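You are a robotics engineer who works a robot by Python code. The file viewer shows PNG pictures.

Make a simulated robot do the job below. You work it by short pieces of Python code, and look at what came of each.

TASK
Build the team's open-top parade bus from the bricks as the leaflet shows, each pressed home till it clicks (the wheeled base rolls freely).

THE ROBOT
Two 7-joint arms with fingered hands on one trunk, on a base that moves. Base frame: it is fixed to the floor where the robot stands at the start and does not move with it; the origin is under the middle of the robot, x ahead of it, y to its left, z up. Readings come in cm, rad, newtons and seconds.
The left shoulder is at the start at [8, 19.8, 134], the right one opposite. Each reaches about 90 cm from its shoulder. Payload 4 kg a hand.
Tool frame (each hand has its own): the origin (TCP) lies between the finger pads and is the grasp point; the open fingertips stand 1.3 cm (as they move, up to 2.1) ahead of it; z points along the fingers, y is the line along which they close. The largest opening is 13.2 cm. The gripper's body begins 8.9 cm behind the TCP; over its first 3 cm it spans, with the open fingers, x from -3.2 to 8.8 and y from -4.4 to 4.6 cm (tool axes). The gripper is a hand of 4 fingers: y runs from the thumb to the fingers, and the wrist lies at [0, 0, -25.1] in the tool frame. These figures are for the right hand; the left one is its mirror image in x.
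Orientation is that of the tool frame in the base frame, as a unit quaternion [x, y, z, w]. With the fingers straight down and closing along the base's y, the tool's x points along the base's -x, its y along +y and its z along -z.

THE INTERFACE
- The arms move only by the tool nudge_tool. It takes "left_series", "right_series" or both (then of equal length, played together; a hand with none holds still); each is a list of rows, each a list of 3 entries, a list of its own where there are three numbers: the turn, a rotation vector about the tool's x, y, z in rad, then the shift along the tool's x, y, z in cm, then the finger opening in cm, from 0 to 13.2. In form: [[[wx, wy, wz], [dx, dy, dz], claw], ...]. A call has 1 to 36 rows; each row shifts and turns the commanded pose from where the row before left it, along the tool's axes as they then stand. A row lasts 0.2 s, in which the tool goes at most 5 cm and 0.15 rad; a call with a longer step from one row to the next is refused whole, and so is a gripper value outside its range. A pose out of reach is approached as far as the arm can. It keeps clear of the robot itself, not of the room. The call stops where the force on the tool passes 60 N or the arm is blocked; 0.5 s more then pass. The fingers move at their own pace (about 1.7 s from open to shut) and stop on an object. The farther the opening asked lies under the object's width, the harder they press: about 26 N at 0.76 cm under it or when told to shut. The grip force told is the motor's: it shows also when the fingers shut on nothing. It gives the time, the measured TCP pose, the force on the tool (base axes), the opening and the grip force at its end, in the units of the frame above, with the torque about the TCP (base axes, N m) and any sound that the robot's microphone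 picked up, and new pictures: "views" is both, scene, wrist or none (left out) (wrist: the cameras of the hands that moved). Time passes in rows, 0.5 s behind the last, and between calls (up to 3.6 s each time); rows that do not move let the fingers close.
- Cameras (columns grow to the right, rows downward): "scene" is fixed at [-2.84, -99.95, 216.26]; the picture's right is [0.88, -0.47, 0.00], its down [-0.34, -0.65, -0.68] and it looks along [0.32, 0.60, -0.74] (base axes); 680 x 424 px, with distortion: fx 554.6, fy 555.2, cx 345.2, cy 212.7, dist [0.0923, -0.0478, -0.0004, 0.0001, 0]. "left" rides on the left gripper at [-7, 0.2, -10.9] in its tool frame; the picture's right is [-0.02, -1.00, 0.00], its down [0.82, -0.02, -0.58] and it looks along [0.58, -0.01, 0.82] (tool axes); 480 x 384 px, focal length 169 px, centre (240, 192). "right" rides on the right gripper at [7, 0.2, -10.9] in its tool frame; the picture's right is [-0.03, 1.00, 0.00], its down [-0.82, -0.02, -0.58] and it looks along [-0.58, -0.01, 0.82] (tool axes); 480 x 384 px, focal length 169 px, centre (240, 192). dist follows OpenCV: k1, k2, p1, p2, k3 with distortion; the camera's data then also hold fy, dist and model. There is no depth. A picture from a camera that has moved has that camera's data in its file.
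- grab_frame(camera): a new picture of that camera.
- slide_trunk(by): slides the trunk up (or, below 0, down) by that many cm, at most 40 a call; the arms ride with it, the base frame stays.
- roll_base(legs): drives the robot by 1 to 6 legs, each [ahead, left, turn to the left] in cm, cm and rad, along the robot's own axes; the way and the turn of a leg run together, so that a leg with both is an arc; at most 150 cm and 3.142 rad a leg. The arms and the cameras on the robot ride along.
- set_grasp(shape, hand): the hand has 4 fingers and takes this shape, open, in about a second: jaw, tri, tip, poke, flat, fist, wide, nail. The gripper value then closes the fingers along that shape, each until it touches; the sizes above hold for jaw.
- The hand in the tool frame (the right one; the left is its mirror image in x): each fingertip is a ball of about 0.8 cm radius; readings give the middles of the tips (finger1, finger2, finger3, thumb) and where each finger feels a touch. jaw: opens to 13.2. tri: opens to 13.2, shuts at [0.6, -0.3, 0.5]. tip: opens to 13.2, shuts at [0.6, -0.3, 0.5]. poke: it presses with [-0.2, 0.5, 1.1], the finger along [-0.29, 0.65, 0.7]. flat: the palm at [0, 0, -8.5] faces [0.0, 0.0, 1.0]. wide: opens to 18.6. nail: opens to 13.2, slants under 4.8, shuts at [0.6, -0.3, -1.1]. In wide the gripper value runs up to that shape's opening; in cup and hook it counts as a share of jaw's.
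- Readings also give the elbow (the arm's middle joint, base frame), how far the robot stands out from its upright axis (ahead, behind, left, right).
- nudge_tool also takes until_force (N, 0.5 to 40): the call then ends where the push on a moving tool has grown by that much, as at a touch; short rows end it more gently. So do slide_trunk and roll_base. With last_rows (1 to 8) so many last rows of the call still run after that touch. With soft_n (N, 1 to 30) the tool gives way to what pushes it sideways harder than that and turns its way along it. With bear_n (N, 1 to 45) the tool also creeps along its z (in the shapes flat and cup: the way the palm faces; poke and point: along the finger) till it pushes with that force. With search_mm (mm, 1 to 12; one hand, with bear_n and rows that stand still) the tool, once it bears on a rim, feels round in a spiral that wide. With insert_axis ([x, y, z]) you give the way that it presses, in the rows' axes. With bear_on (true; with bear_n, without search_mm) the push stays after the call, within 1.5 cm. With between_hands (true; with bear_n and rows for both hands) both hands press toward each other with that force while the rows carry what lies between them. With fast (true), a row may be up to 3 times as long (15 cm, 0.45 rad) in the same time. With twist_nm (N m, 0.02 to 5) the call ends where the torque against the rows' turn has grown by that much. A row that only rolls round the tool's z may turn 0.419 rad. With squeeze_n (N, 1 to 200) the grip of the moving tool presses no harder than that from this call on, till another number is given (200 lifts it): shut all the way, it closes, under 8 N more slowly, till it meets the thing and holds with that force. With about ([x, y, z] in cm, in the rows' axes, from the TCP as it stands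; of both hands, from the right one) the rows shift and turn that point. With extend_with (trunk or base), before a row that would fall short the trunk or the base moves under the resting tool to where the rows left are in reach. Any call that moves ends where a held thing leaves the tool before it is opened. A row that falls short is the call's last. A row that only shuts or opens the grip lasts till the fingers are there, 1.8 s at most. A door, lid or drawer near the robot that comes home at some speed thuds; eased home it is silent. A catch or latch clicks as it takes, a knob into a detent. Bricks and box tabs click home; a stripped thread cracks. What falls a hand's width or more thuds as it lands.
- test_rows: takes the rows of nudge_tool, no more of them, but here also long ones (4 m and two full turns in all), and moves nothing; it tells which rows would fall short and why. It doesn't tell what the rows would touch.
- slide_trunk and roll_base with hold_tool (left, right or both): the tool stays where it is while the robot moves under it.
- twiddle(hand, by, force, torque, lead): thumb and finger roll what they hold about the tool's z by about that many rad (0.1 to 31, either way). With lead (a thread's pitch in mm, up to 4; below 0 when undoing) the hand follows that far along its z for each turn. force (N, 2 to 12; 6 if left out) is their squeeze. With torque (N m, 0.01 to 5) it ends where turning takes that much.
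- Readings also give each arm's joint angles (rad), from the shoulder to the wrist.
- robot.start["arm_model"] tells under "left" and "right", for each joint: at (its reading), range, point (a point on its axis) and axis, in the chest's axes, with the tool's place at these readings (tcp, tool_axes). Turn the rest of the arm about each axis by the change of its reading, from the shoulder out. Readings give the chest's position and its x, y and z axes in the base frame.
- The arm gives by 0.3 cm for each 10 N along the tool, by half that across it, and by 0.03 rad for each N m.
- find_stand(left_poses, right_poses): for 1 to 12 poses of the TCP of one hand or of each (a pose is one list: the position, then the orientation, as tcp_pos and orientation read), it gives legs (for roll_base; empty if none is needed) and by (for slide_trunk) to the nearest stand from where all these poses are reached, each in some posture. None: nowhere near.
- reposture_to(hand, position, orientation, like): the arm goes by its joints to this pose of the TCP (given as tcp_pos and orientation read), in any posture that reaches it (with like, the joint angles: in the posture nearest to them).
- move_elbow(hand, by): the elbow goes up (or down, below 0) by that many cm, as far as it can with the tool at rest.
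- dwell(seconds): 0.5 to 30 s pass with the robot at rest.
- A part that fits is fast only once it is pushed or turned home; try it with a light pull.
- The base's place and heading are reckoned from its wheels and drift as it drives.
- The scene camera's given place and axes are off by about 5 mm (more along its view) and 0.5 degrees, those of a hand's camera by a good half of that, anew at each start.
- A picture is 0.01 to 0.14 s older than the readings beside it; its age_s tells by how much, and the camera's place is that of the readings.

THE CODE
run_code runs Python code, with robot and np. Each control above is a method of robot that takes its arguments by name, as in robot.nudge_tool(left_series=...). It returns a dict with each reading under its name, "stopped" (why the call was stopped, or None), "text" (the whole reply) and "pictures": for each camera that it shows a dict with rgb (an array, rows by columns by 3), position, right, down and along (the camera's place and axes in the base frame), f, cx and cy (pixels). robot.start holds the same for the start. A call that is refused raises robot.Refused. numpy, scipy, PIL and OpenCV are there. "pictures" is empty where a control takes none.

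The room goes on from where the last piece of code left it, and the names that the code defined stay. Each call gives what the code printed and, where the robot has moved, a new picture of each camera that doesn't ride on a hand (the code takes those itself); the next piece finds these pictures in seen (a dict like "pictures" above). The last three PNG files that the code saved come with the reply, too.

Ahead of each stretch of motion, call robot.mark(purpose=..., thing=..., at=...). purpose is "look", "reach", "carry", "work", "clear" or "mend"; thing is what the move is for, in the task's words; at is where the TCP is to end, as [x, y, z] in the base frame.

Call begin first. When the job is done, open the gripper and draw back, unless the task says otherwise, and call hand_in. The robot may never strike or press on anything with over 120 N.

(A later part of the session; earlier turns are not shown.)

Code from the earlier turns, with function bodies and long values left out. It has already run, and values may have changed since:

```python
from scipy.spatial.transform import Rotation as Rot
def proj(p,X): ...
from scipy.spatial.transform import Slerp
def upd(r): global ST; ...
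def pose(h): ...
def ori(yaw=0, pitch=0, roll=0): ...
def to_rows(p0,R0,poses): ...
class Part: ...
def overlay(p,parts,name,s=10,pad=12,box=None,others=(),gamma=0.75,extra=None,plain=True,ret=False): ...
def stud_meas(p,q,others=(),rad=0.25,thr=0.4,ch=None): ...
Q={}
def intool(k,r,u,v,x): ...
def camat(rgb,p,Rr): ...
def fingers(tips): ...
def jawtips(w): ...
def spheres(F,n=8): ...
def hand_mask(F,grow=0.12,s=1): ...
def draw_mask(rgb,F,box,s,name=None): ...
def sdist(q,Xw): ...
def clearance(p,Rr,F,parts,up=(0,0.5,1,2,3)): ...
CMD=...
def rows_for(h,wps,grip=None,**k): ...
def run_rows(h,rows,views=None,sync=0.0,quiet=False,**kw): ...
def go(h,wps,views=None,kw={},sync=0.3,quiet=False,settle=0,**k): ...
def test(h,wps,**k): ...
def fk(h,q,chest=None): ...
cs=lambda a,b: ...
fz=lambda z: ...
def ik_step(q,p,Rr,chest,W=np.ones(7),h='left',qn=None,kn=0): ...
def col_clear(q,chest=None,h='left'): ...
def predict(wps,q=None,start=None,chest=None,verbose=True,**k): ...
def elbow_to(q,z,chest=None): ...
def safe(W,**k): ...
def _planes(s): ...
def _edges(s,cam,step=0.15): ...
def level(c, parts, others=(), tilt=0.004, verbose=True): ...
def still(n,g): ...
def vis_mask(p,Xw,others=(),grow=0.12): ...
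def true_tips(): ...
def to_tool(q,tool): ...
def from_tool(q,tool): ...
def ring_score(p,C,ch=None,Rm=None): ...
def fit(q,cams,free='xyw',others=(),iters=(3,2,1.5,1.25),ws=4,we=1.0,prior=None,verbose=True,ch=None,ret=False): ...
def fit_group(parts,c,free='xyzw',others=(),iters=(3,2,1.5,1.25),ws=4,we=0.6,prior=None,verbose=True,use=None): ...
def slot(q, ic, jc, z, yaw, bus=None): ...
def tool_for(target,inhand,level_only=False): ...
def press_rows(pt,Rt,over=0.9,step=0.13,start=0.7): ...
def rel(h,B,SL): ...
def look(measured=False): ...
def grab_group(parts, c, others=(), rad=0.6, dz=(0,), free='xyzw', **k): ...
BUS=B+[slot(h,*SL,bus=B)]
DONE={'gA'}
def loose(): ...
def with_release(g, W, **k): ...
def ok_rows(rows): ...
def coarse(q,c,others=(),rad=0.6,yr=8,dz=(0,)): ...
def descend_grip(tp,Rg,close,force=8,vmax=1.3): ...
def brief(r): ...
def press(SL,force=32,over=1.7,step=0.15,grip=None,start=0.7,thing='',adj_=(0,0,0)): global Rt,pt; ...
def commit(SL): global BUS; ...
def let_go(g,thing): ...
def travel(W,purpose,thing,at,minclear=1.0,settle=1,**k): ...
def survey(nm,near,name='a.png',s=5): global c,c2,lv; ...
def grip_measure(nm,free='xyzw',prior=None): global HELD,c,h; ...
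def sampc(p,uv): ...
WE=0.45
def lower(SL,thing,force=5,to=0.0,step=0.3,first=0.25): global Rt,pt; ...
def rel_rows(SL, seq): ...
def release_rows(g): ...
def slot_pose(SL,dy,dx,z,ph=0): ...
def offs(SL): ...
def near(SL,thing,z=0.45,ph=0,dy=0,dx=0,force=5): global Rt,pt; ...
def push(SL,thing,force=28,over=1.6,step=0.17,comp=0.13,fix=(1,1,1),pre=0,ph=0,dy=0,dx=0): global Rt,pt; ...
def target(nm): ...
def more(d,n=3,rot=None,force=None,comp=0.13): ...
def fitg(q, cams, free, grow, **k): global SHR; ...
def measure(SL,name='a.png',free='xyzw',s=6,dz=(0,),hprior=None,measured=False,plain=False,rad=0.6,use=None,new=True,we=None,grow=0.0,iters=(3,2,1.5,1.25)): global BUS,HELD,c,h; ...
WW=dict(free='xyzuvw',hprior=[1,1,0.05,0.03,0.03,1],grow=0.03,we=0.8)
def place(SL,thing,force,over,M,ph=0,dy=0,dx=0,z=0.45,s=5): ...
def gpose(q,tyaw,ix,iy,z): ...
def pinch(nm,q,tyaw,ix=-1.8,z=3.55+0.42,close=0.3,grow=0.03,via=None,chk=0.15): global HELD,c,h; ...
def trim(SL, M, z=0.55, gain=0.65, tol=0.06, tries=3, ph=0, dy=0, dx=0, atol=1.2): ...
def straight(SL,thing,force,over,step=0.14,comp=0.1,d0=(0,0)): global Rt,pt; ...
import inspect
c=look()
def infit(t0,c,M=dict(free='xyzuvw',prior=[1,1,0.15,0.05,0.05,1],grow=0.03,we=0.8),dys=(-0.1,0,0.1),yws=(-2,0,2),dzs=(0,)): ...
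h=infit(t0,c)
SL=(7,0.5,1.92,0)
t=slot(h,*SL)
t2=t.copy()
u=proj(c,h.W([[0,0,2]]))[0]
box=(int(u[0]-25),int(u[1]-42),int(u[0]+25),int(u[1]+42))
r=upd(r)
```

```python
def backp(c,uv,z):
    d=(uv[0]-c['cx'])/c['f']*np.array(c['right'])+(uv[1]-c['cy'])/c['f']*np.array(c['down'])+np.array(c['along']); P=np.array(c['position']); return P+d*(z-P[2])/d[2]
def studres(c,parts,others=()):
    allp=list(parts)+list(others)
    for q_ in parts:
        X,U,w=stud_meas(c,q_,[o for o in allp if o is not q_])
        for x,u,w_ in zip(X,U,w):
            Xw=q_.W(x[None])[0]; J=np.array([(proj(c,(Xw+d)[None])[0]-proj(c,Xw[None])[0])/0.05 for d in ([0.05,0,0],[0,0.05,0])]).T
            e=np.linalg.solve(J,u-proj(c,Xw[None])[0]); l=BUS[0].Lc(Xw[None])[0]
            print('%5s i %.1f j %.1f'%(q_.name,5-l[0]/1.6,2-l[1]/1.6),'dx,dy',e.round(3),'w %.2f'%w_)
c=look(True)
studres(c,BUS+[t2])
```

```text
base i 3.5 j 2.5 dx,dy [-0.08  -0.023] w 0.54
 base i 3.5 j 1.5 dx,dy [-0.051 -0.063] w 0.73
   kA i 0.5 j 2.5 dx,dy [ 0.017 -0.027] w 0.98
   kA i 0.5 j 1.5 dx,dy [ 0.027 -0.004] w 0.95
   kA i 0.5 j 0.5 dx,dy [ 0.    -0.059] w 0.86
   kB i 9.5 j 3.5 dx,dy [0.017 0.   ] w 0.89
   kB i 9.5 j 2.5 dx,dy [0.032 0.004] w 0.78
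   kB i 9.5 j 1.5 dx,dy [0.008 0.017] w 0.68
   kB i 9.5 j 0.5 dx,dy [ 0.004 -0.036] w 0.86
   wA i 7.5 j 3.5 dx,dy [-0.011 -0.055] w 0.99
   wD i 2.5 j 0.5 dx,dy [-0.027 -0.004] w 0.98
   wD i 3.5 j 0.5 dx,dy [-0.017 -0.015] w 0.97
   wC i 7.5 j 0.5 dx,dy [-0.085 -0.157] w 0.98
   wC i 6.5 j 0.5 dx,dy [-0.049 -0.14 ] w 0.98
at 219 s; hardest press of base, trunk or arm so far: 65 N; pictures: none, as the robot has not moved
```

```python
t3=h.copy(); ray=h.W([[0,0,3.0]])[0]-np.array(c['position']); t3.p=h.p+ray/ray[2]*(t.p[2]+0.35-h.p[2])
h=fitg(t3,[c],'xyuvw',0.03,prior=[1,1,0.03,0.03,1],we=0.8); HELD=to_tool(h,c['tool']); print(HELD.p.round(2)); rel(h,BUS,SL)
WZ=dict(WW); WZ['hprior']=[1,1,0.015,0.03,0.03,1]
robot.mark(purpose='mend',thing='fourth white window',at=[58.6,21.75,87.9])
p0,R0=CMD['left']; up=np.array([58.6,21.72,87.85])
poses=[(np.array([58.42,21.61,86.9]),R0,0.3),(np.array([58.57,21.62,87.45]),R0,0.3),(np.array([58.6,21.68,87.8]),R0,0.3),(up,R0,0.3)]
r=run_rows('left',to_rows(p0,R0,poses),quiet=True); brief(r)
measure(SL,'a.png',**WZ)
t2=slot(h,*SL); t2.p[2]=h.p[2]; studres(c,BUS+[t2])
```

```text
wC p [58.799 20.094 83.31 ] yaw 90.48 tilt [-0.19 -1.07] grow -0.002 e/rms/s/rms 89 0.16 2 0.07 sd [0.03 0.03 0.35 0.47 0.56]
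[-1.69  0.11  3.87]
off slot (base axes)  [-0.065 -0.089  0.35 ] rot [ 1.07 -0.18 -1.13]
pos [58.57, 21.81, 87.93] cmd [58.6  21.72 87.85] F [-1.1, 0.1, 0.1] T [0.0, 0.02, -0.02] w 1.11 gf 25.8 heard None stop  col 12.9 []
   touch [[-1.75, 0.85, 0.38], None, None, [-1.82, -0.76, 0.38]]
wC p [58.813 20.041 83.951] yaw 89.85 tilt [-0.98 -1.76] grow -0.010 e/rms/s/rms 88 0.14 2 0.15 sd [0.03 0.03 0.02 0.36 0.48 0.5 ]
   in hand [-1.74  0.13  3.88] moved [-0.04  0.02  0.  ]
BUS p [61.191 23.355 80.109] yaw 91.67 tilt [0. 0.] e/rms/s/rms 351 0.42 12 0.29 sd [0.01 0.01 0.02 0.09]
off slot (base axes)  [-0.072 -0.045  0.962] rot [ 1.78 -0.95 -1.83]
 base i 6.5 j 2.5 dx,dy [-0.107  0.138] w 0.26
 base i 3.5 j 2.5 dx,dy [-0.008 -0.059] w 0.61
   kA i 0.5 j 2.5 dx,dy [ 0.048 -0.015] w 0.96
   kA i 0.5 j 1.5 dx,dy [ 0.032 -0.072] w 0.90
   kA i 0.5 j 0.5 dx,dy [-0.   -0.08] w 0.78
   kB i 9.5 j 3.5 dx,dy [0.044 0.023] w 0.86
   kB i 9.5 j 2.5 dx,dy [0.052 0.004] w 0.79
   kB i 9.5 j 1.5 dx,dy [0.032 0.013] w 0.83
   kB i 9.5 j 0.5 dx,dy [-0.021  0.019] w 0.91
   wA i 7.5 j 3.5 dx,dy [-0.013 -0.017] w 0.99
   wD i 2.5 j 0.5 dx,dy [-0.004  0.023] w 0.95
   wD i 3.5 j 0.5 dx,dy [-0.004  0.004] w 0.95
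   wC i 7.5 j 0.5 dx,dy [-0.157 -0.189] w 0.98
   wC i 6.5 j 0.5 dx,dy [-0.125 -0.189] w 0.99
at 220 s; hardest press of base, trunk or arm so far: 65 N; pictures: scene, a.png
```

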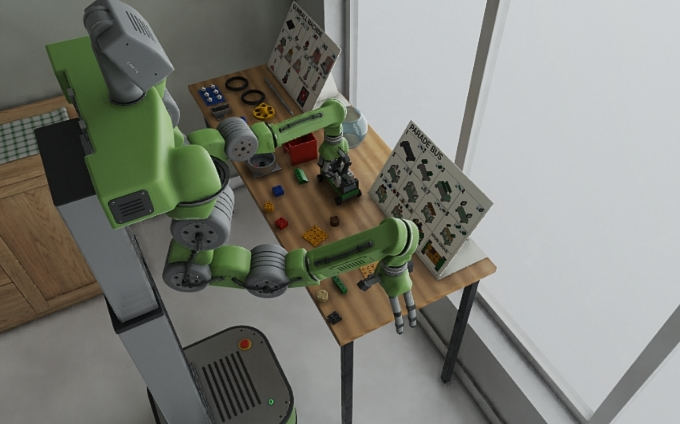

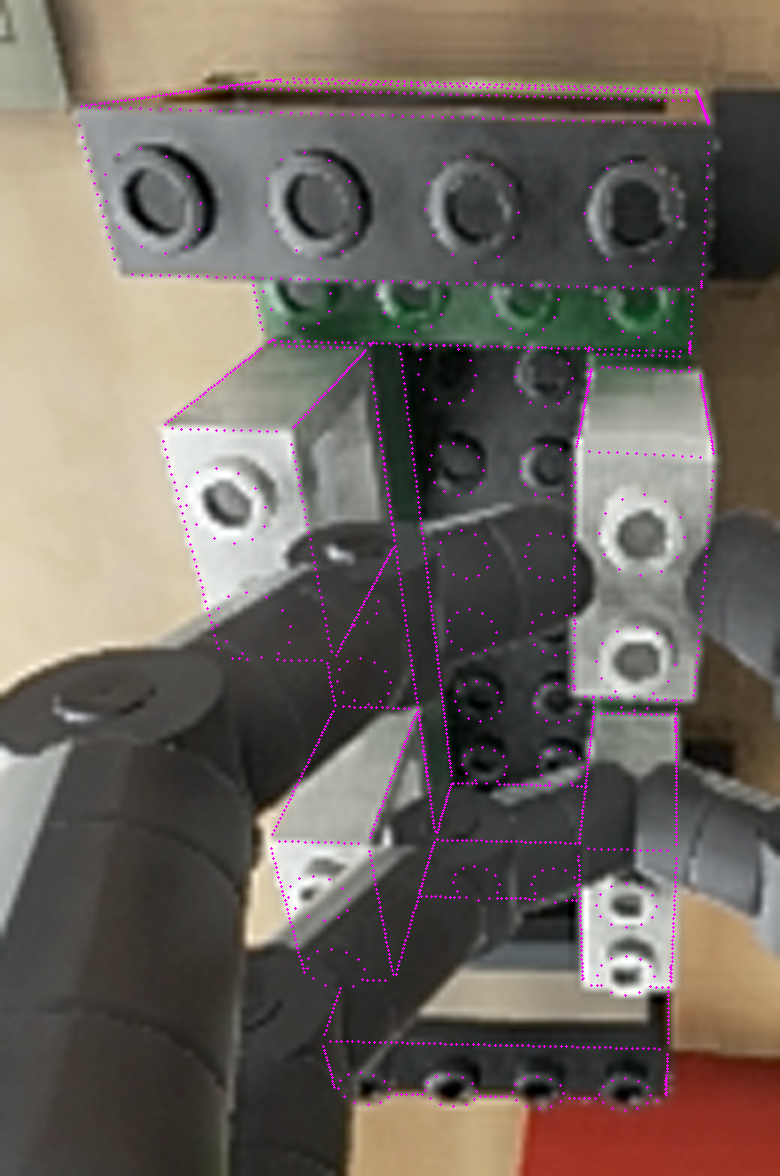

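```python
r=near(SL,'fourth white window',z=0.6,dx=-0.02)
measure(SL,'a.png',**WZ)
t2=slot(h,*SL); t2.p[2]=h.p[2]; studres(c,BUS+[t2])
```

```text
pos [58.68, 21.92, 87.38] cmd [58.66 21.88 87.44] F [0.4, 0.7, -0.1] T [0.0, 0.0, 0.03] w 1.11 gf 25.7 heard None stop  col 13.7 []
   touch [[-1.76, 0.8, 0.32], None, None, [-1.82, -0.66, 0.4]]
wC p [58.871 20.081 83.587] yaw 91.62 tilt [-0.06  0.08] grow -0.011 e/rms/s/rms 88 0.11 2 0.13 sd [0.03 0.03 0.02 0.36 0.47 0.47]
   in hand [-1.74  0.14  3.88] moved [-0.01  0.01  0.  ]
BUS p [61.179 23.385 80.223] yaw 91.68 tilt [0. 0.] e/rms/s/rms 364 0.42 13 0.27 sd [0.01 0.01 0.01 0.09]
off slot (base axes)  [-0.003 -0.036  0.484] rot [-0.08 -0.06 -0.06]
 base i 6.5 j 2.5 dx,dy [0.019 0.004] w 0.41
 base i 3.5 j 2.5 dx,dy [-0.    -0.008] w 0.77
 base i 3.5 j 1.5 dx,dy [ 0.044 -0.036] w 0.87
   kA i 0.5 j 2.5 dx,dy [0.076 0.004] w 0.98
   kA i 0.5 j 1.5 dx,dy [0.032 0.008] w 0.88
   kA i 0.5 j 0.5 dx,dy [-0.008 -0.036] w 0.94
   kB i 9.5 j 3.5 dx,dy [0.04  0.027] w 0.80
   kB i 9.5 j 2.5 dx,dy [ 0.04  -0.004] w 0.72
   kB i 9.5 j 1.5 dx,dy [-0.012  0.032] w 0.81
   kB i 9.5 j 0.5 dx,dy [ 0.023 -0.   ] w 0.92
   wA i 7.5 j 3.5 dx,dy [-0.017 -0.019] w 0.99
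   wD i 2.5 j 0.5 dx,dy [-0.027  0.004] w 0.98
   wD i 3.5 j 0.5 dx,dy [-0.027  0.004] w 0.96
   wC i 7.5 j 0.5 dx,dy [-0.    -0.023] w 0.98
   wC i 6.5 j 0.5 dx,dy [-0.008 -0.053] w 0.98
at 222 s; hardest press of base, trunk or arm so far: 65 N; pictures: scene, a.png
```

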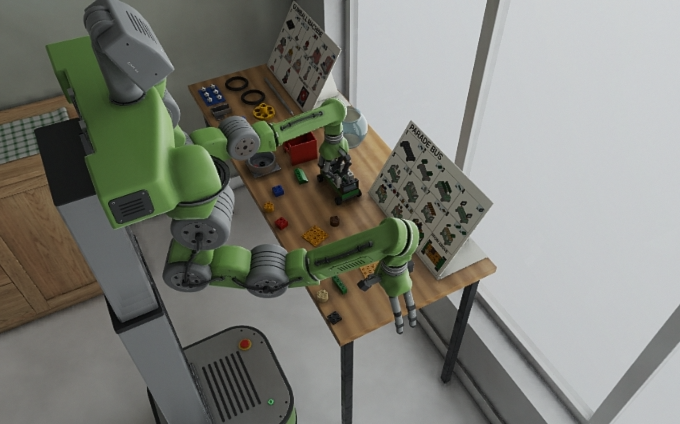

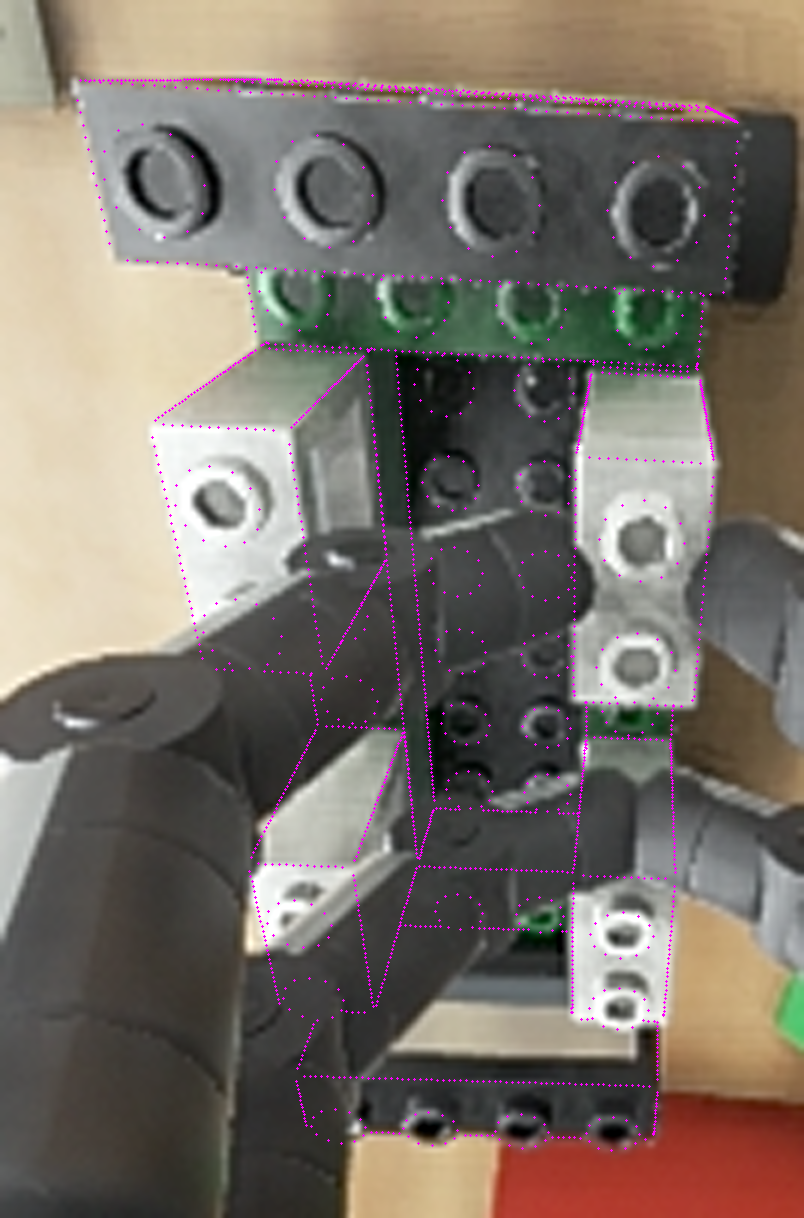

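```python
r=straight(SL,'fourth white window',force=17,over=1.0,comp=0.28,d0=(-0.02,0.02))
measure(SL,'a.png',measured=True,**WW)
t2=slot(h,*SL); studres(c,BUS+[t2])
```

```text
seat z 86.96
pos [58.61, 21.87, 86.91] cmd [58.33 21.89 85.96] F [1.1, 0.6, 14.5] T [-0.29, -0.03, -0.02] w 1.15 gf 25.9 heard click stop  col 13.7 []
   touch [[-1.8, 0.82, 0.37], None, None, [-1.93, -0.76, 0.39]]
wC p [58.849 20.134 83.074] yaw 91.99 tilt [ 0.13 -0.47] grow -0.001 e/rms/s/rms 93 0.14 2 0.14 sd [0.03 0.03 0.06 0.47 0.39 0.5 ]
   in hand [-1.66  0.15  3.87] moved [ 0.08  0.02 -0.01]
BUS p [61.156 23.381 80.257] yaw 91.85 tilt [0. 0.] e/rms/s/rms 369 0.39 13 0.22 sd [0.01 0.01 0.01 0.07]
off slot (base axes)  [-0.012  0.029 -0.063] rot [0.47 0.13 0.14]
 base i 3.5 j 2.5 dx,dy [-0.008 -0.017] w 0.48
 base i 3.5 j 1.5 dx,dy [ 0.027 -0.017] w 0.65
   gA i 1.5 j 1.5 dx,dy [ 0.004 -0.008] w 0.84
   kA i 0.5 j 2.5 dx,dy [ 0.055 -0.008] w 0.98
   kA i 0.5 j 1.5 dx,dy [0.008 0.019] w 0.93
   kA i 0.5 j 0.5 dx,dy [0.036 0.004] w 0.94
   kB i 9.5 j 3.5 dx,dy [0.008 0.023] w 0.88
   kB i 9.5 j 2.5 dx,dy [ 0.021 -0.004] w 0.79
   kB i 9.5 j 1.5 dx,dy [0.021 0.   ] w 0.85
   kB i 9.5 j 0.5 dx,dy [0.012 0.008] w 0.88
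   wA i 7.5 j 3.5 dx,dy [-0.027 -0.027] w 0.98
   wD i 2.5 j 0.5 dx,dy [-0.027  0.023] w 0.95
   wD i 3.5 j 0.5 dx,dy [-0.013 -0.008] w 0.94
   wC i 7.5 j 0.5 dx,dy [ 0.    -0.053] w 0.99
   wC i 6.5 j 0.5 dx,dy [ 0.013 -0.036] w 0.98
at 224 s; hardest press of base, trunk or arm so far: 65 N; pictures: scene, a.png
```

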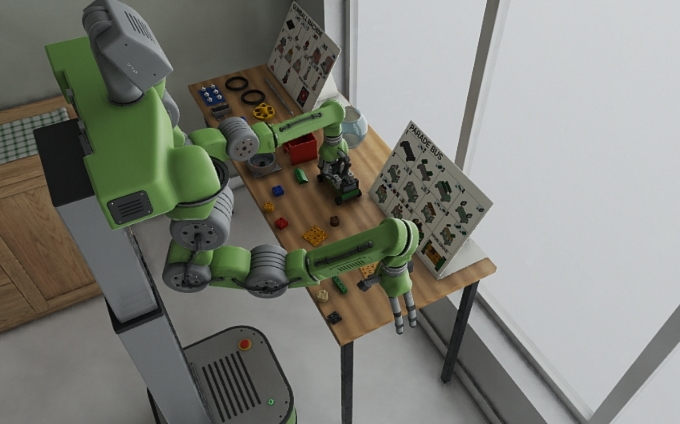

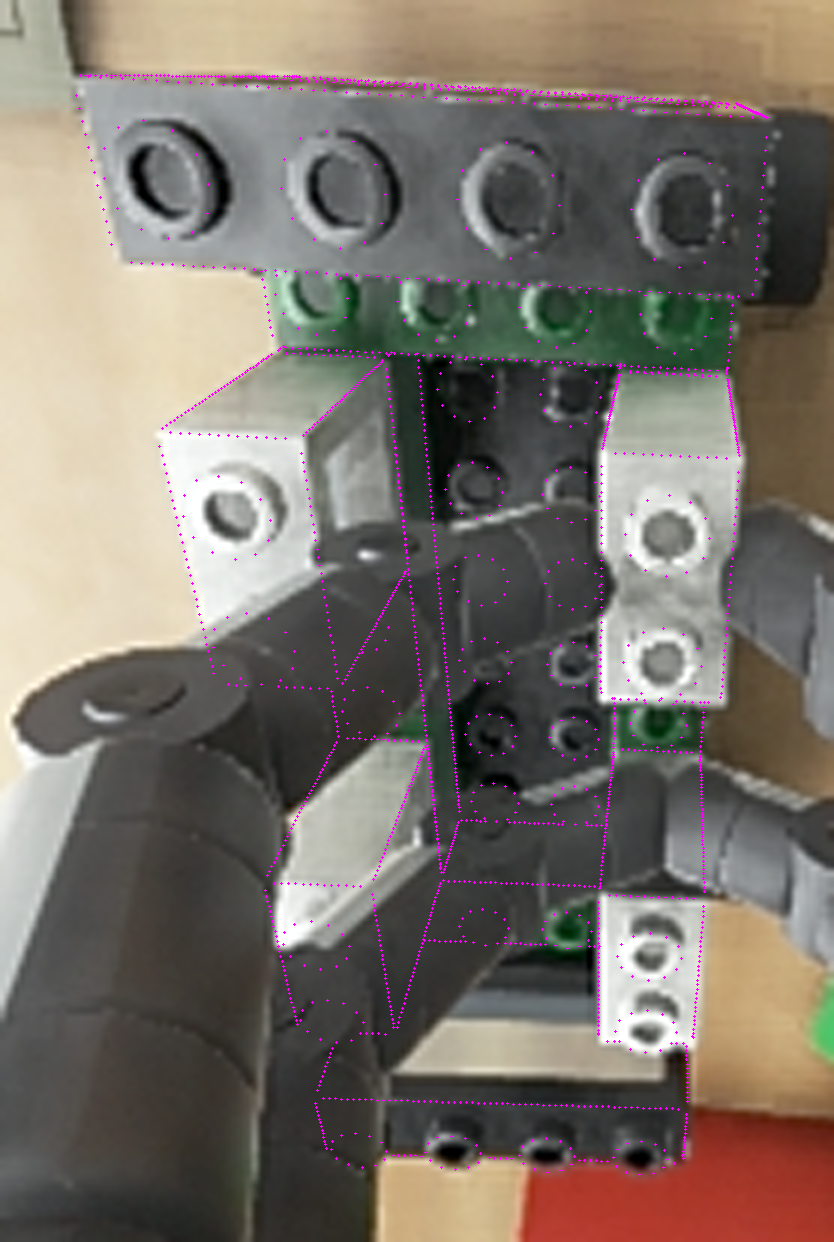

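```python
commit(SL)
pt=np.array([58.62,21.9,87.0])
r=let_go(2.3,'fourth white window')
p0,R0=CMD['left']
tp,Rg=gpose(Q['p4'],Q['p4'].yaw-180,0,0.0,1.3)
print(tp, clearance(tp,Rg,fingers(jawtips(7.6)),[o for o in loose()]))
hov=tp+[0,0,3.6]
W=[(p0+[0,0,4.2],R0),(np.array([51,14.5,90]),ori(-80)),(hov+[0,0,2.2],Rg),(hov,Rg)]
r=travel(W,'reach','orange 4x4 roof plate',tp,grip=(7.6,3),vmax=3.0)
survey('p4',['brown','p6','l4'],s=4)
import os; print([f for f in os.listdir('.') if f.endswith('.png')])
```

```text
pos [58.74, 22.08, 86.96] cmd [58.62 21.9  86.93] F [0.0, 1.1, -0.7] T [-0.01, 0.01, 0.0] w 2.18 gf 0.1 heard None stop  col 13.8 []
[43.98762023  7.3627644  79.27      ] {'p4': 0.6, 'brown': 0.95, 'red': 7.26}
q [-0.33 -0.52  1.51  0.54  0.59 -1.85  1.24] min column clearance 4.3 err 0.000 max dq 0.12
pos [43.93, 7.44, 82.9] cmd [43.97  7.39 82.88] F [0.8, 0.3, -0.1] T [0.05, 0.03, 0.02] w 7.65 gf 0.1 heard None stop  col 5.6 []
level dz -0.033 tilt [-0.0039  0.0032] sd [0.0464 0.0039 0.0038] studs 18 rms 0.10
p4 p [43.998  7.329 77.97 ] yaw 108.33 tilt [0. 0.] grow 0.019 e/rms/s/rms 165 0.33 16 0.12 sd [0.   0.01 0.11]
   p4 shift [ 0.01 -0.03] -0.1;   brown shift [-0.01 -0.04] -0.7;
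['r.png', 'a.png', 'c.png', 's.png', 's2.png', 'l.png', 'b.png']
at 229 s; hardest press of base, trunk or arm so far: 65 N; pictures: scene, a.png
```

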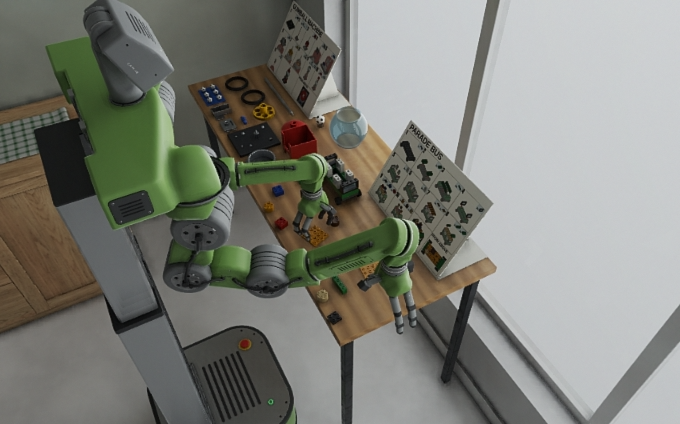

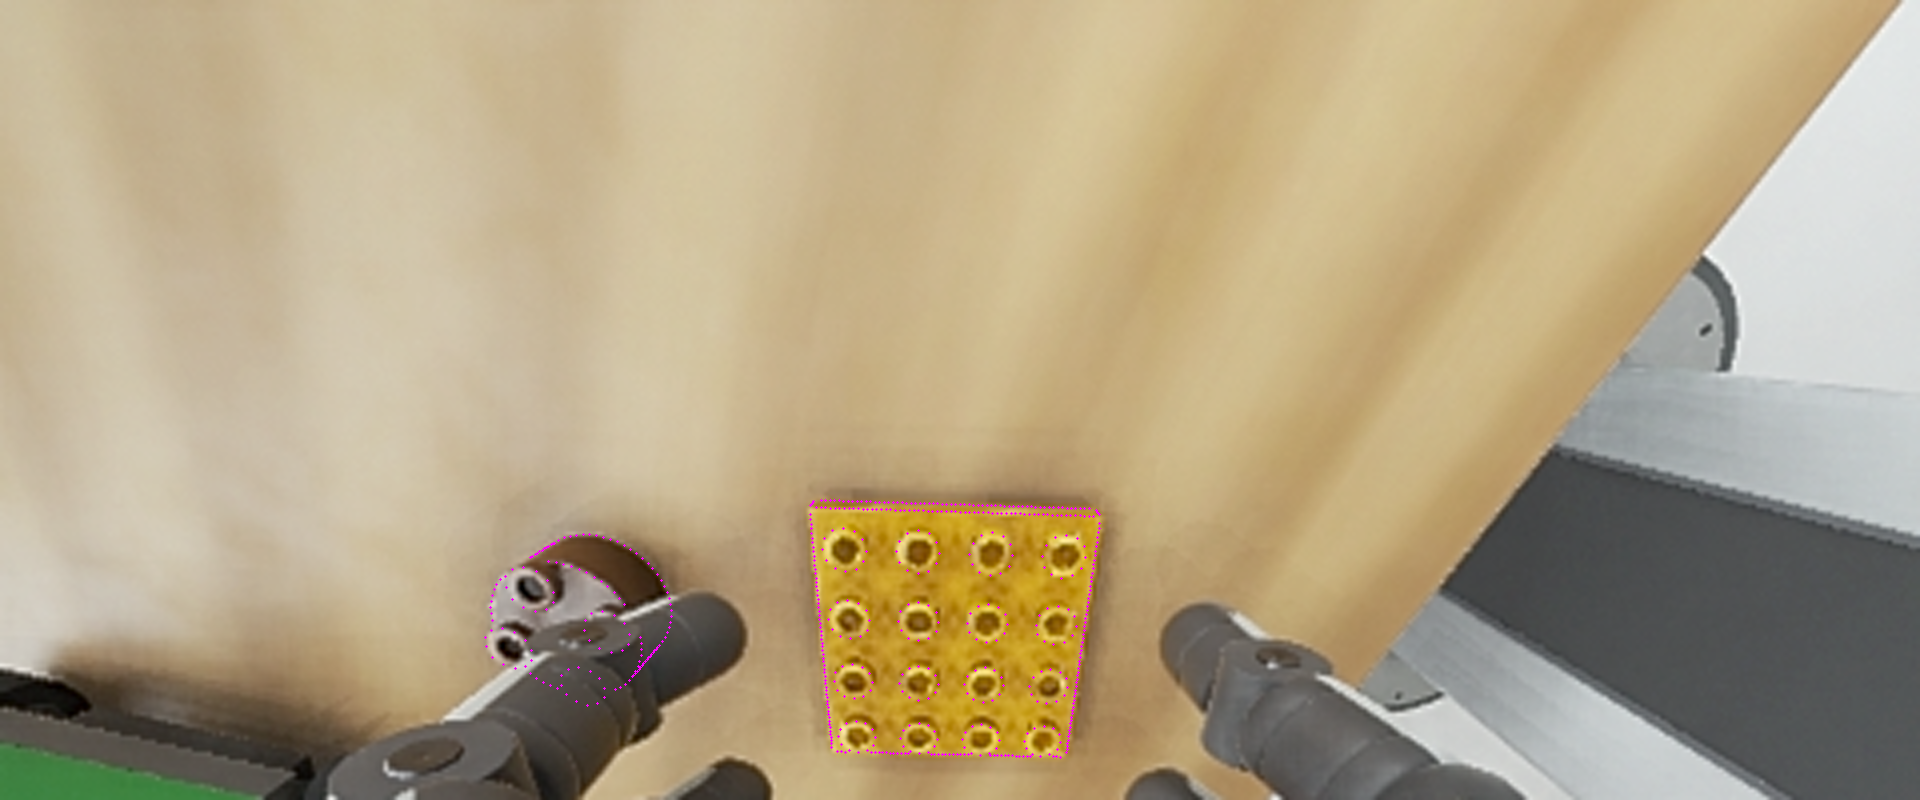

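```python
q=target('p4')
tp,Rg=gpose(q,q.yaw-180,-0.25,0.0,1.3); p0,R0=CMD['left']
sl=Slerp([0,1],Rot.concatenate([R0,Rg]))
poses=[(np.r_[(p0+(tp-p0)*min(1,s_))[:2],tp[2]+z],sl(min(1,s_)),7.6) for s_,z in [(0.3,3.1),(0.7,2.6),(1,2.1),(1,1.6),(1,1.1),(1,0.7),(1,0.4),(1,0.2),(1,0.05),(1,-0.1),(1,-0.2)]]
r=run_rows('left',to_rows(p0,R0,poses),until_force=3,quiet=True); brief(r); print(tp,r['left_fingertips'])
c=look(); q2=fit(coarse(q,c,rad=0.3,yr=2),[c],'xyzw'); print(to_tool(q2,c['tool']).p.round(2))
```

```text
p4 p [44.044  7.393 78.003] yaw 108.39 tilt [0. 0.] grow 0.020 e/rms/s/rms 166 0.21 16 0.13 sd [0.01 0.01 0.13]
pos [43.92, 7.67, 79.4] cmd [43.92  7.67 79.4 ] F [-0.1, -0.8, 1.1] T [0.02, -0.08, 0.06] w 7.66 gf 0.1 heard None stop stopped in row 11 (left hand): the force on the tool changed by as muc col 5.5 []
   touch [[-1.75, 4.73, 1.35], [1.99, 4.81, 1.41], None, None]
[43.96546474  7.62984392 79.30306907] [[-1.8, 4.65, 0.54], [1.79, 4.59, 0.48], [1.73, -4.57, 0.52], [-1.87, -4.58, 0.56]]
p4 p [44.009  7.482 77.951] yaw 108.31 tilt [0. 0.] grow 0.015 e/rms/s/rms 184 0.26 16 0.15 sd [0.01 0.02 0.02 0.1 ]
[-0.21  0.03  1.45]
at 232 s; hardest press of base, trunk or arm so far: 65 N; pictures: scene
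```

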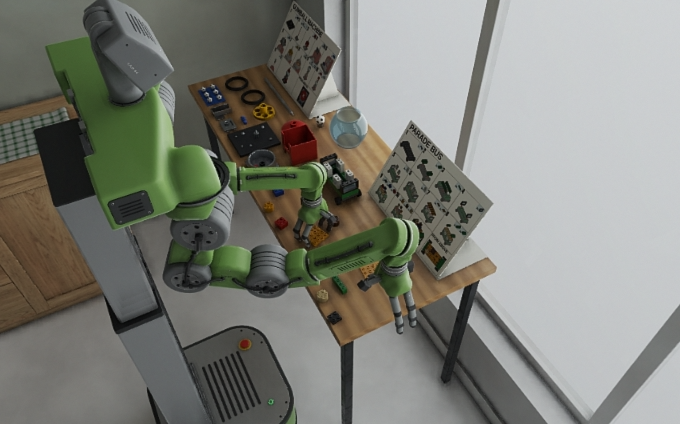

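```python
r=run_rows('left',[[[0,0,0],[0,0,0.2],7.6]]+still(1,5.3),quiet=True); brief(r); print(r['left_fingertips'])
c=look(True); h=fit(coarse(q2,c,rad=0.3,yr=2),[c],'xyzuvw'); HELD=to_tool(h,c['tool']); print(HELD.p.round(2)); DONE.add('p4')
overlay(c,[h],'b.png',s=6)
```

```text
pos [44.05, 7.56, 79.6] cmd [43.92  7.67 79.2 ] F [-1.1, 0.9, 11.3] T [0.04, 0.15, 0.03] w 4.85 gf 2.9 heard None stop  col 5.5 []
   touch [[-2.09, 2.95, 1.11], [1.91, 3.07, 1.21], [1.82, -3.28, 1.19], [-2.09, -2.79, 0.84]]
[[-1.79, 2.9, 0.42], [1.79, 3.15, 0.35], [1.79, -3.24, 0.54], [-1.76, -3.07, 0.36]]
p4 p [44.066  7.53  77.786] yaw 108.89 tilt [-0.3  -0.71] grow 0.014 e/rms/s/rms 124 0.32 9 0.11 sd [0.02 0.03 0.05 0.4  0.52 0.2 ]
[-0.03  0.01  1.81]
at 233 s; hardest press of base, trunk or arm so far: 65 N; pictures: scene, b.png
```

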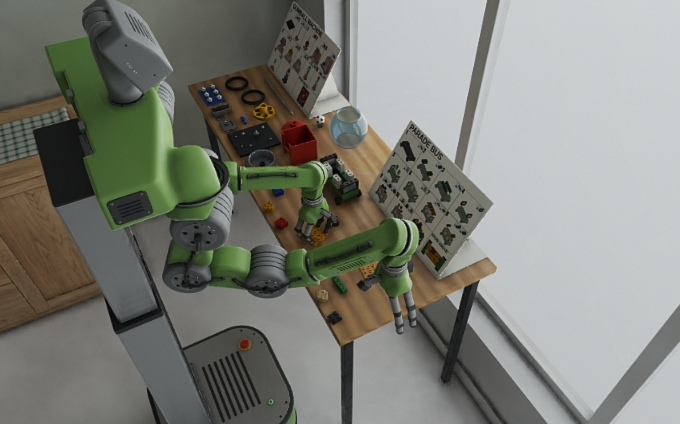

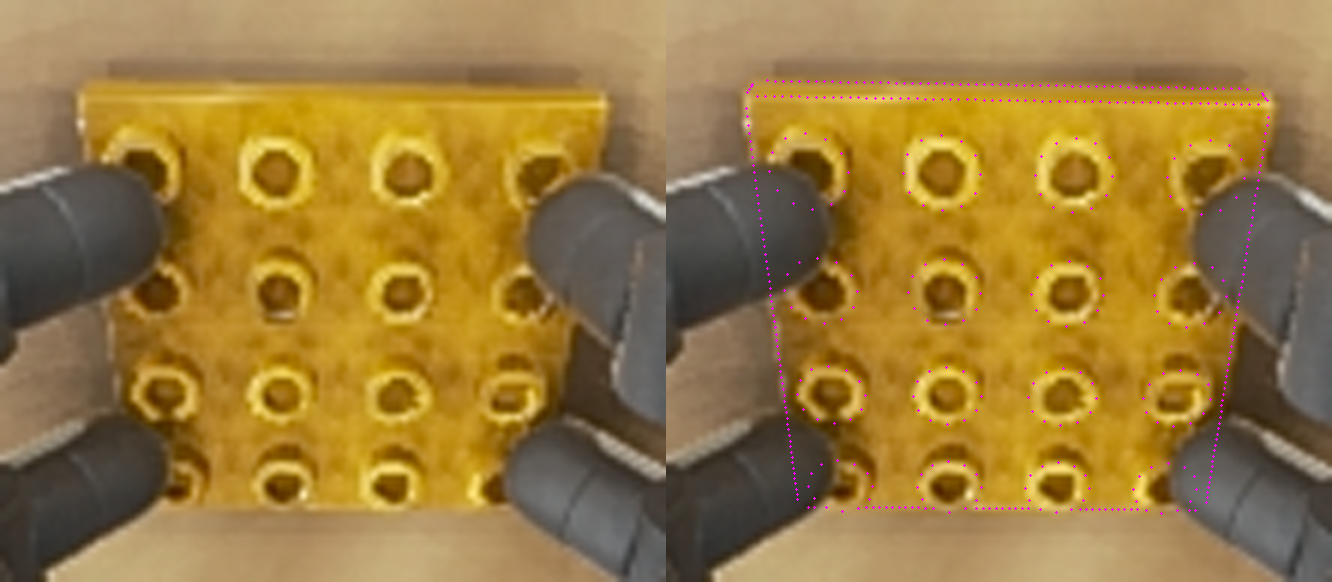

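```python
DONE.discard('p4')
robot.mark(purpose='mend',thing='orange 4x4 roof plate',at=[43.95,7.65,79.3])
p0,R0=CMD['left']
rows=to_rows(p0,R0,[(p0+[0,0,0.35],R0,5.3),(p0+[0,0,0.7],R0,5.3)])+still(1,7.1)
r=run_rows('left',rows,quiet=True); brief(r); print(r['left_fingertips'])
c=look(); q2=fit(coarse(q2,c,rad=0.3,yr=2),[c],'xyzuvw'); print(to_tool(q2,c['tool']).p.round(2), np.degrees((CMD['left'][1]*ori(q2.yaw-180).inv()).as_rotvec()).round(2), np.degrees((pose('left')[1]*ori(q2.yaw-180).inv()).as_rotvec()).round(2))
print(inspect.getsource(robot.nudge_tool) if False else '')
```

```text
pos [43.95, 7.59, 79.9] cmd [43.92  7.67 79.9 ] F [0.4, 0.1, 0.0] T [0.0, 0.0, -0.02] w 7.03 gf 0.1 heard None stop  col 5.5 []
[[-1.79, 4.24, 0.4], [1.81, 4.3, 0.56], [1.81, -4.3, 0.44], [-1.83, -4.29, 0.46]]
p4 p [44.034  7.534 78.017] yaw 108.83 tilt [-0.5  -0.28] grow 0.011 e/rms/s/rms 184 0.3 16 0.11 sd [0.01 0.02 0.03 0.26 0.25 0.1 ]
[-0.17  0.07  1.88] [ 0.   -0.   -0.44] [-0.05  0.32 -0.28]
at 234 s; hardest press of base, trunk or arm so far: 65 N; pictures: scene
```

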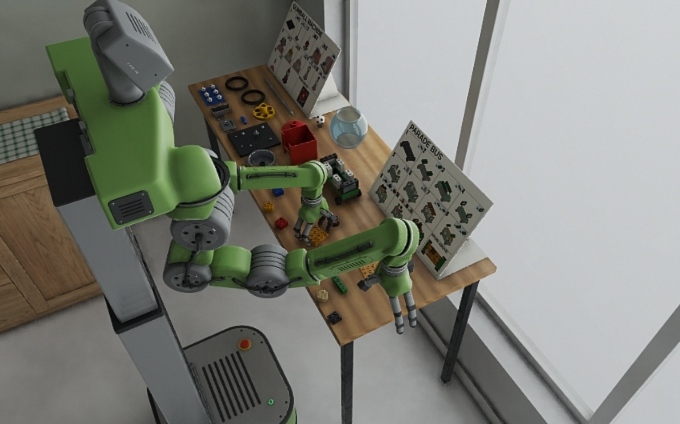

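```python
p0,R0=CMD['left']; n=q2.R.apply([0,0,1]); Rl=Rot.from_rotvec(np.cross([0,0,1],n)*0.8)*ori(q2.yaw-180); p1=p0+R0.apply([0,0.05,0])
poses=[(p1+[0,0,-d],Rl,7.1) for d in (0.25,0.45,0.6,0.72)]
r=run_rows('left',to_rows(p0,R0,poses),quiet=True); brief(r)
r=run_rows('left',still(1,0)+still(3,0),quiet=True,squeeze_n=6,bear_n=4); brief(r); print(r['left_fingertips']); print(r['text'][:400])
c=look(True); h=fit(coarse(q2,c,rad=0.3,yr=2),[c],'xyzuvw'); HELD=to_tool(h,c['tool']); print(HELD.p.round(2))
overlay(c,[h],'b.png',s=6)
```

```text
pos [43.89, 7.59, 79.38] cmd [43.97  7.69 79.18] F [0.1, 3.4, 5.8] T [0.02, 0.16, -0.08] w 7.01 gf 0.0 heard None stop  col 5.5 []
   touch [[-1.91, 4.57, 1.42], None, [1.87, -4.54, 1.45], None]
pos [44.12, 7.54, 79.51] cmd [44.12  7.54 79.51] F [-1.6, 0.5, 5.7] T [-0.01, 0.03, 0.04] w 5.68 gf 4.7 heard None stop  col 5.5 []
   touch [[-1.91, 3.25, 0.96], [1.86, 3.13, 0.89], [1.9, -3.29, 0.86], [-1.81, -3.16, 0.91]]
[[-1.87, 3.72, 0.57], [1.8, 3.47, 0.48], [1.81, -3.66, 0.52], [-1.89, -3.6, 0.47]]
t: 237.1
left_tcp_pos: [44.12, 7.54, 79.51]
left_orientation: [0.584, 0.812, 0.004, 0.003]
left_contact_force: [-1.6, 0.5, 5.7]
left_mean force: [-0.92, 0.6, 4.93]
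left_torque: [-0.01, 0.03, 0.04]
left_gripper_width: 5.68
left_grasp_force: 4.7
left_shape: jaw
left_fingertips: [[-1.87, 3.72, 0.57], [1.8, 3.47, 0.48], [1.81, -3.66, 0.52], [-1.89, -3.6, 0.47]]
left_touch: [[-1.91, 3.25, 0.96], [1.86,
p4 p [44.228  7.445 77.972] yaw 110.83 tilt [ 0.   -0.54] grow 0.007 e/rms/s/rms 130 0.28 13 0.12 sd [0.01 0.02 0.03 0.3  0.37 0.13]
[-0.13  0.06  1.54]
at 237 s; hardest press of base, trunk or arm so far: 65 N; pictures: scene, b.png
```

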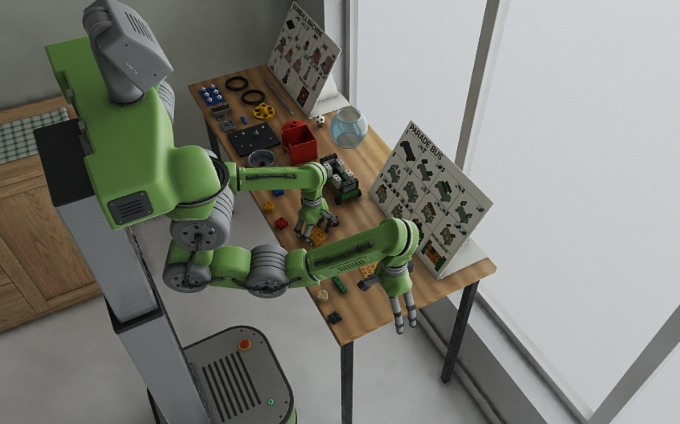

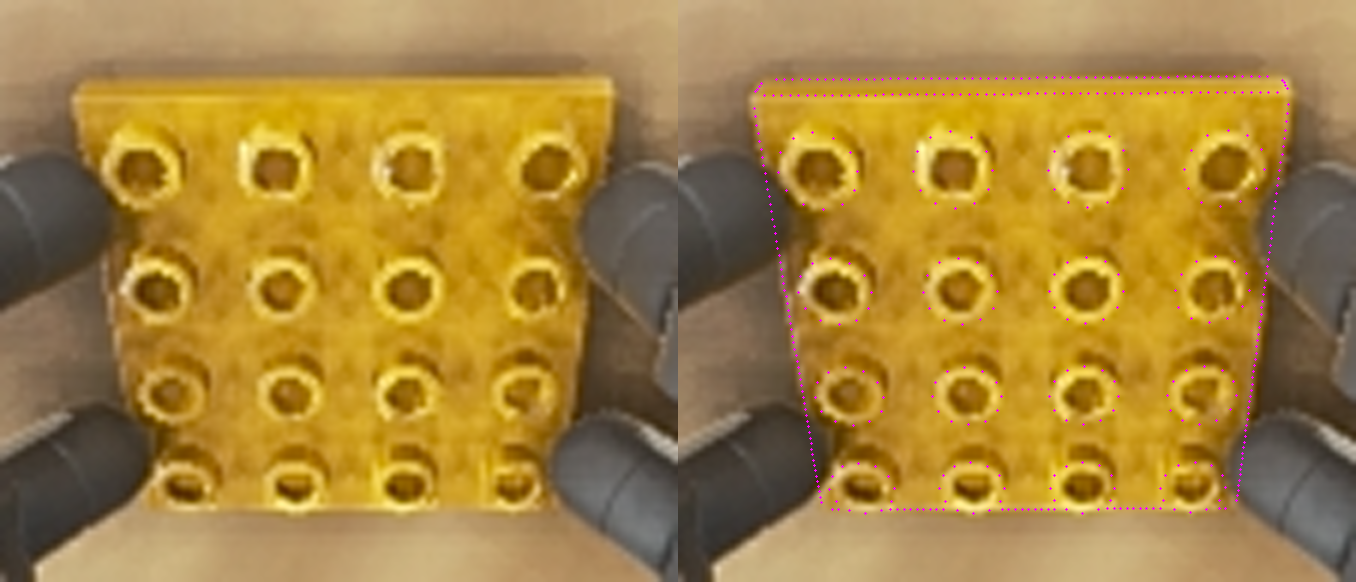

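```python
robot.mark(purpose='carry',thing='orange 4x4 roof plate',at=[44.1,7.55,80.6])
r=run_rows('left',[[[0,0,0],[0,0,-d],0] for d in (0.25,0.35,0.4,0.3)],quiet=True); brief(r); print(r['left_fingertips'])
c=look(True); h=fit(coarse(from_tool(HELD,c['tool']),c,rad=0.3,yr=2,dz=(0,-0.3,-0.6,-0.9,-1.1)),[c],'xyzuvw'); HELD=to_tool(h,c['tool']); print(HELD.p.round(2))
overlay(c,[h],'b.png',s=6)
```

```text
pos [43.94, 7.52, 80.7] cmd [44.11  7.53 80.81] F [-0.5, 0.2, 0.0] T [-0.01, -0.03, 0.01] w 4.17 gf 6.3 heard None stop  col 5.6 []
   touch [[-2.27, 2.73, 1.42], [2.26, 2.71, 1.43], [2.29, -3.07, 1.4], [-2.3, -3.03, 1.31]]
[[-1.76, 2.8, 0.58], [1.8, 2.78, 0.55], [1.76, -3.03, 0.52], [-1.86, -2.65, 0.46]]
p4 p [43.92   7.45  78.405] yaw 108.89 tilt [ 0.29 -0.36] grow -0.006 e/rms/s/rms 111 0.37 10 0.12 sd [0.01 0.03 0.05 0.49 0.5  0.17]
[-0.06 -0.06  2.29]
at 238 s; hardest press of base, trunk or arm so far: 65 N; pictures: scene, b.png
```

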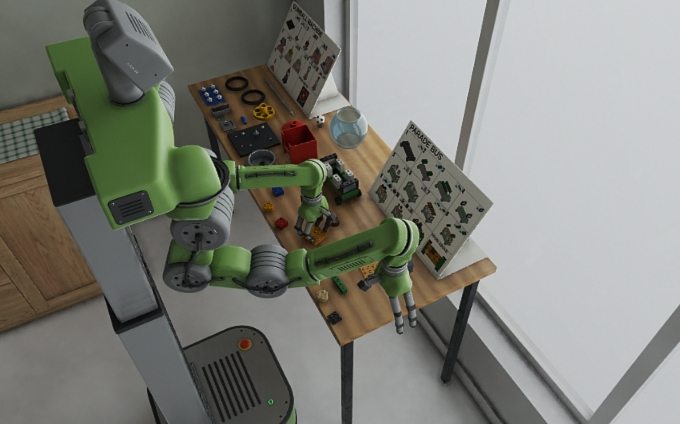

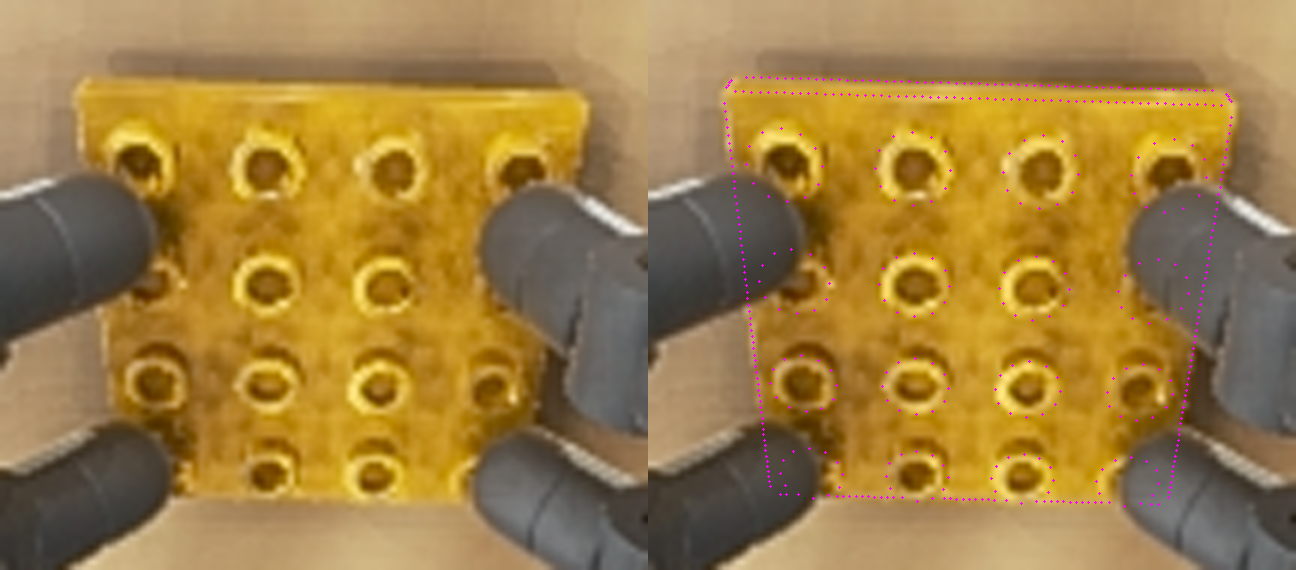

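```python
H0=HELD.copy()
r=run_rows('left',[[[0,0,0],[0,0,-d],0] for d in (0.3,0.5,0.5,0.3)],quiet=True); brief(r); print(r['left_fingertips'])
c=look(True); h=fit(coarse(from_tool(HELD,c['tool']),c,rad=0.3,yr=2,dz=(0,-0.3,-0.6,-0.9,-1.1,-1.5,-2)),[c],'xyzuvw'); HELD=to_tool(h,c['tool']); print(HELD.p.round(2),np.degrees((HELD.R*H0.R.inv()).as_rotvec()).round(2))
overlay(c,[h],'b.png',s=6)
```

```text
pos [43.99, 7.53, 82.23] cmd [43.99  7.53 82.23] F [-0.6, 0.4, 0.3] T [0.01, -0.01, 0.01] w 3.81 gf 5.6 heard None stop stopped in row 4 (left hand): the held thing left the tool; the comman col 5.7 []
   touch [None, [2.25, 2.71, 1.39], [2.34, -3.02, 1.35], None]
[[-1.77, 2.15, 0.32], [1.8, 2.78, 0.55], [1.76, -3.03, 0.52], [-1.84, -2.26, 0.4]]
p4 p [43.785  7.533 78.884] yaw 108.51 tilt [6.76 1.92] grow 0.043 e/rms/s/rms 81 0.44 8 0.62 sd [0.02 0.05 0.11 0.87 0.86 0.26]
[ 0.07 -0.22  3.34] [ 6.89 -0.11  0.34]
at 240 s; hardest press of base, trunk or arm so far: 65 N; pictures: scene, b.png
```

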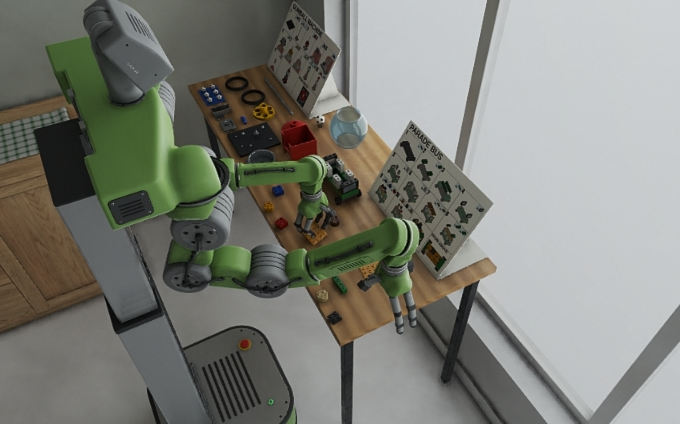

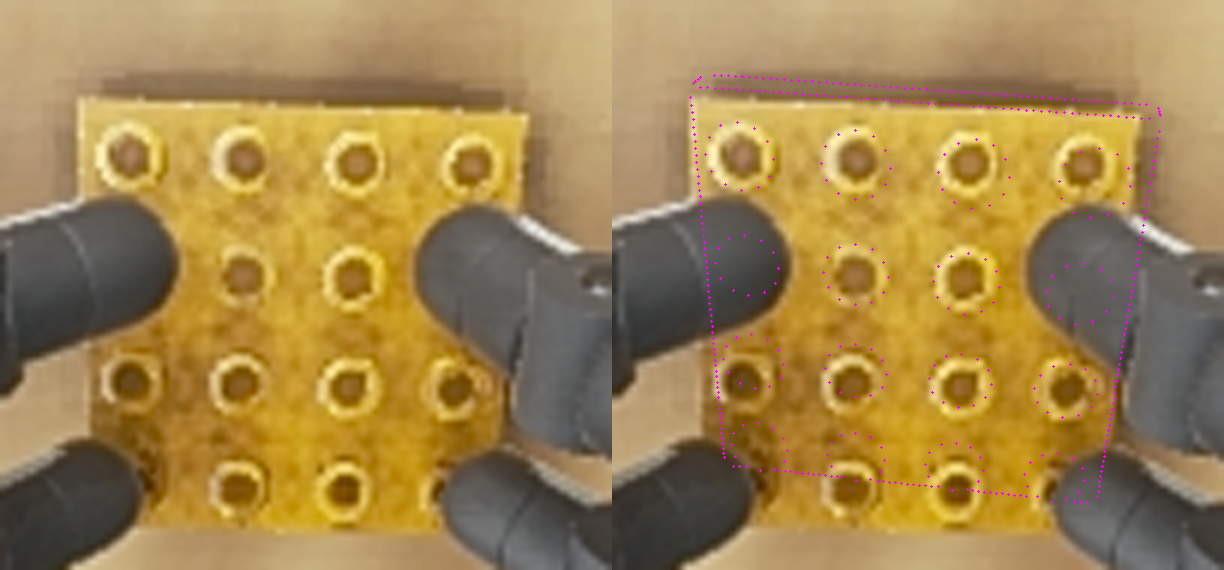

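```python
robot.mark(purpose='mend',thing='orange 4x4 roof plate',at=[44.0,7.5,80.3])
r=run_rows('left',[[[0,0,0],[0,0,d],0] for d in (0.5,0.5,0.4,0.3,0.2)],quiet=True,until_force=3); brief(r)
r=run_rows('left',still(1,7.1),quiet=True); brief(r); print(r['left_fingertips'])
c=look(); q2=Q['p4'].copy(); q2=fit(coarse(q2,c,rad=0.8,yr=6),[c],'xyzuvw'); print(to_tool(q2,c['tool']).p.round(2))
overlay(c,[q2],'b.png',s=6)
```

```text
pos [43.99, 7.63, 80.37] cmd [44.    7.54 80.33] F [0.3, 0.9, 0.1] T [-0.04, 0.02, 0.0] w 3.83 gf 6.1 heard None stop  col 5.6 []
   touch [None, [2.26, 2.78, 1.33], [2.31, -3.05, 1.41], [-2.1, -2.5, 1.35]]
pos [43.99, 7.65, 80.35] cmd [44.    7.54 80.33] F [-0.6, -0.1, -0.8] T [-0.02, 0.02, -0.01] w 7.07 gf 0.1 heard None stop  col 5.6 []
[[-1.84, 4.34, 0.56], [1.72, 4.31, 0.53], [1.78, -4.3, 0.56], [-1.79, -4.25, 0.68]]
p4 p [44.012  7.46  77.951] yaw 108.38 tilt [-0.01 -0.29] grow 0.016 e/rms/s/rms 182 0.25 16 0.16 sd [0.01 0.02 0.03 0.3  0.33 0.13]
[-0.08 -0.04  2.38]
at 243 s; hardest press of base, trunk or arm so far: 65 N; pictures: scene, b.png
```

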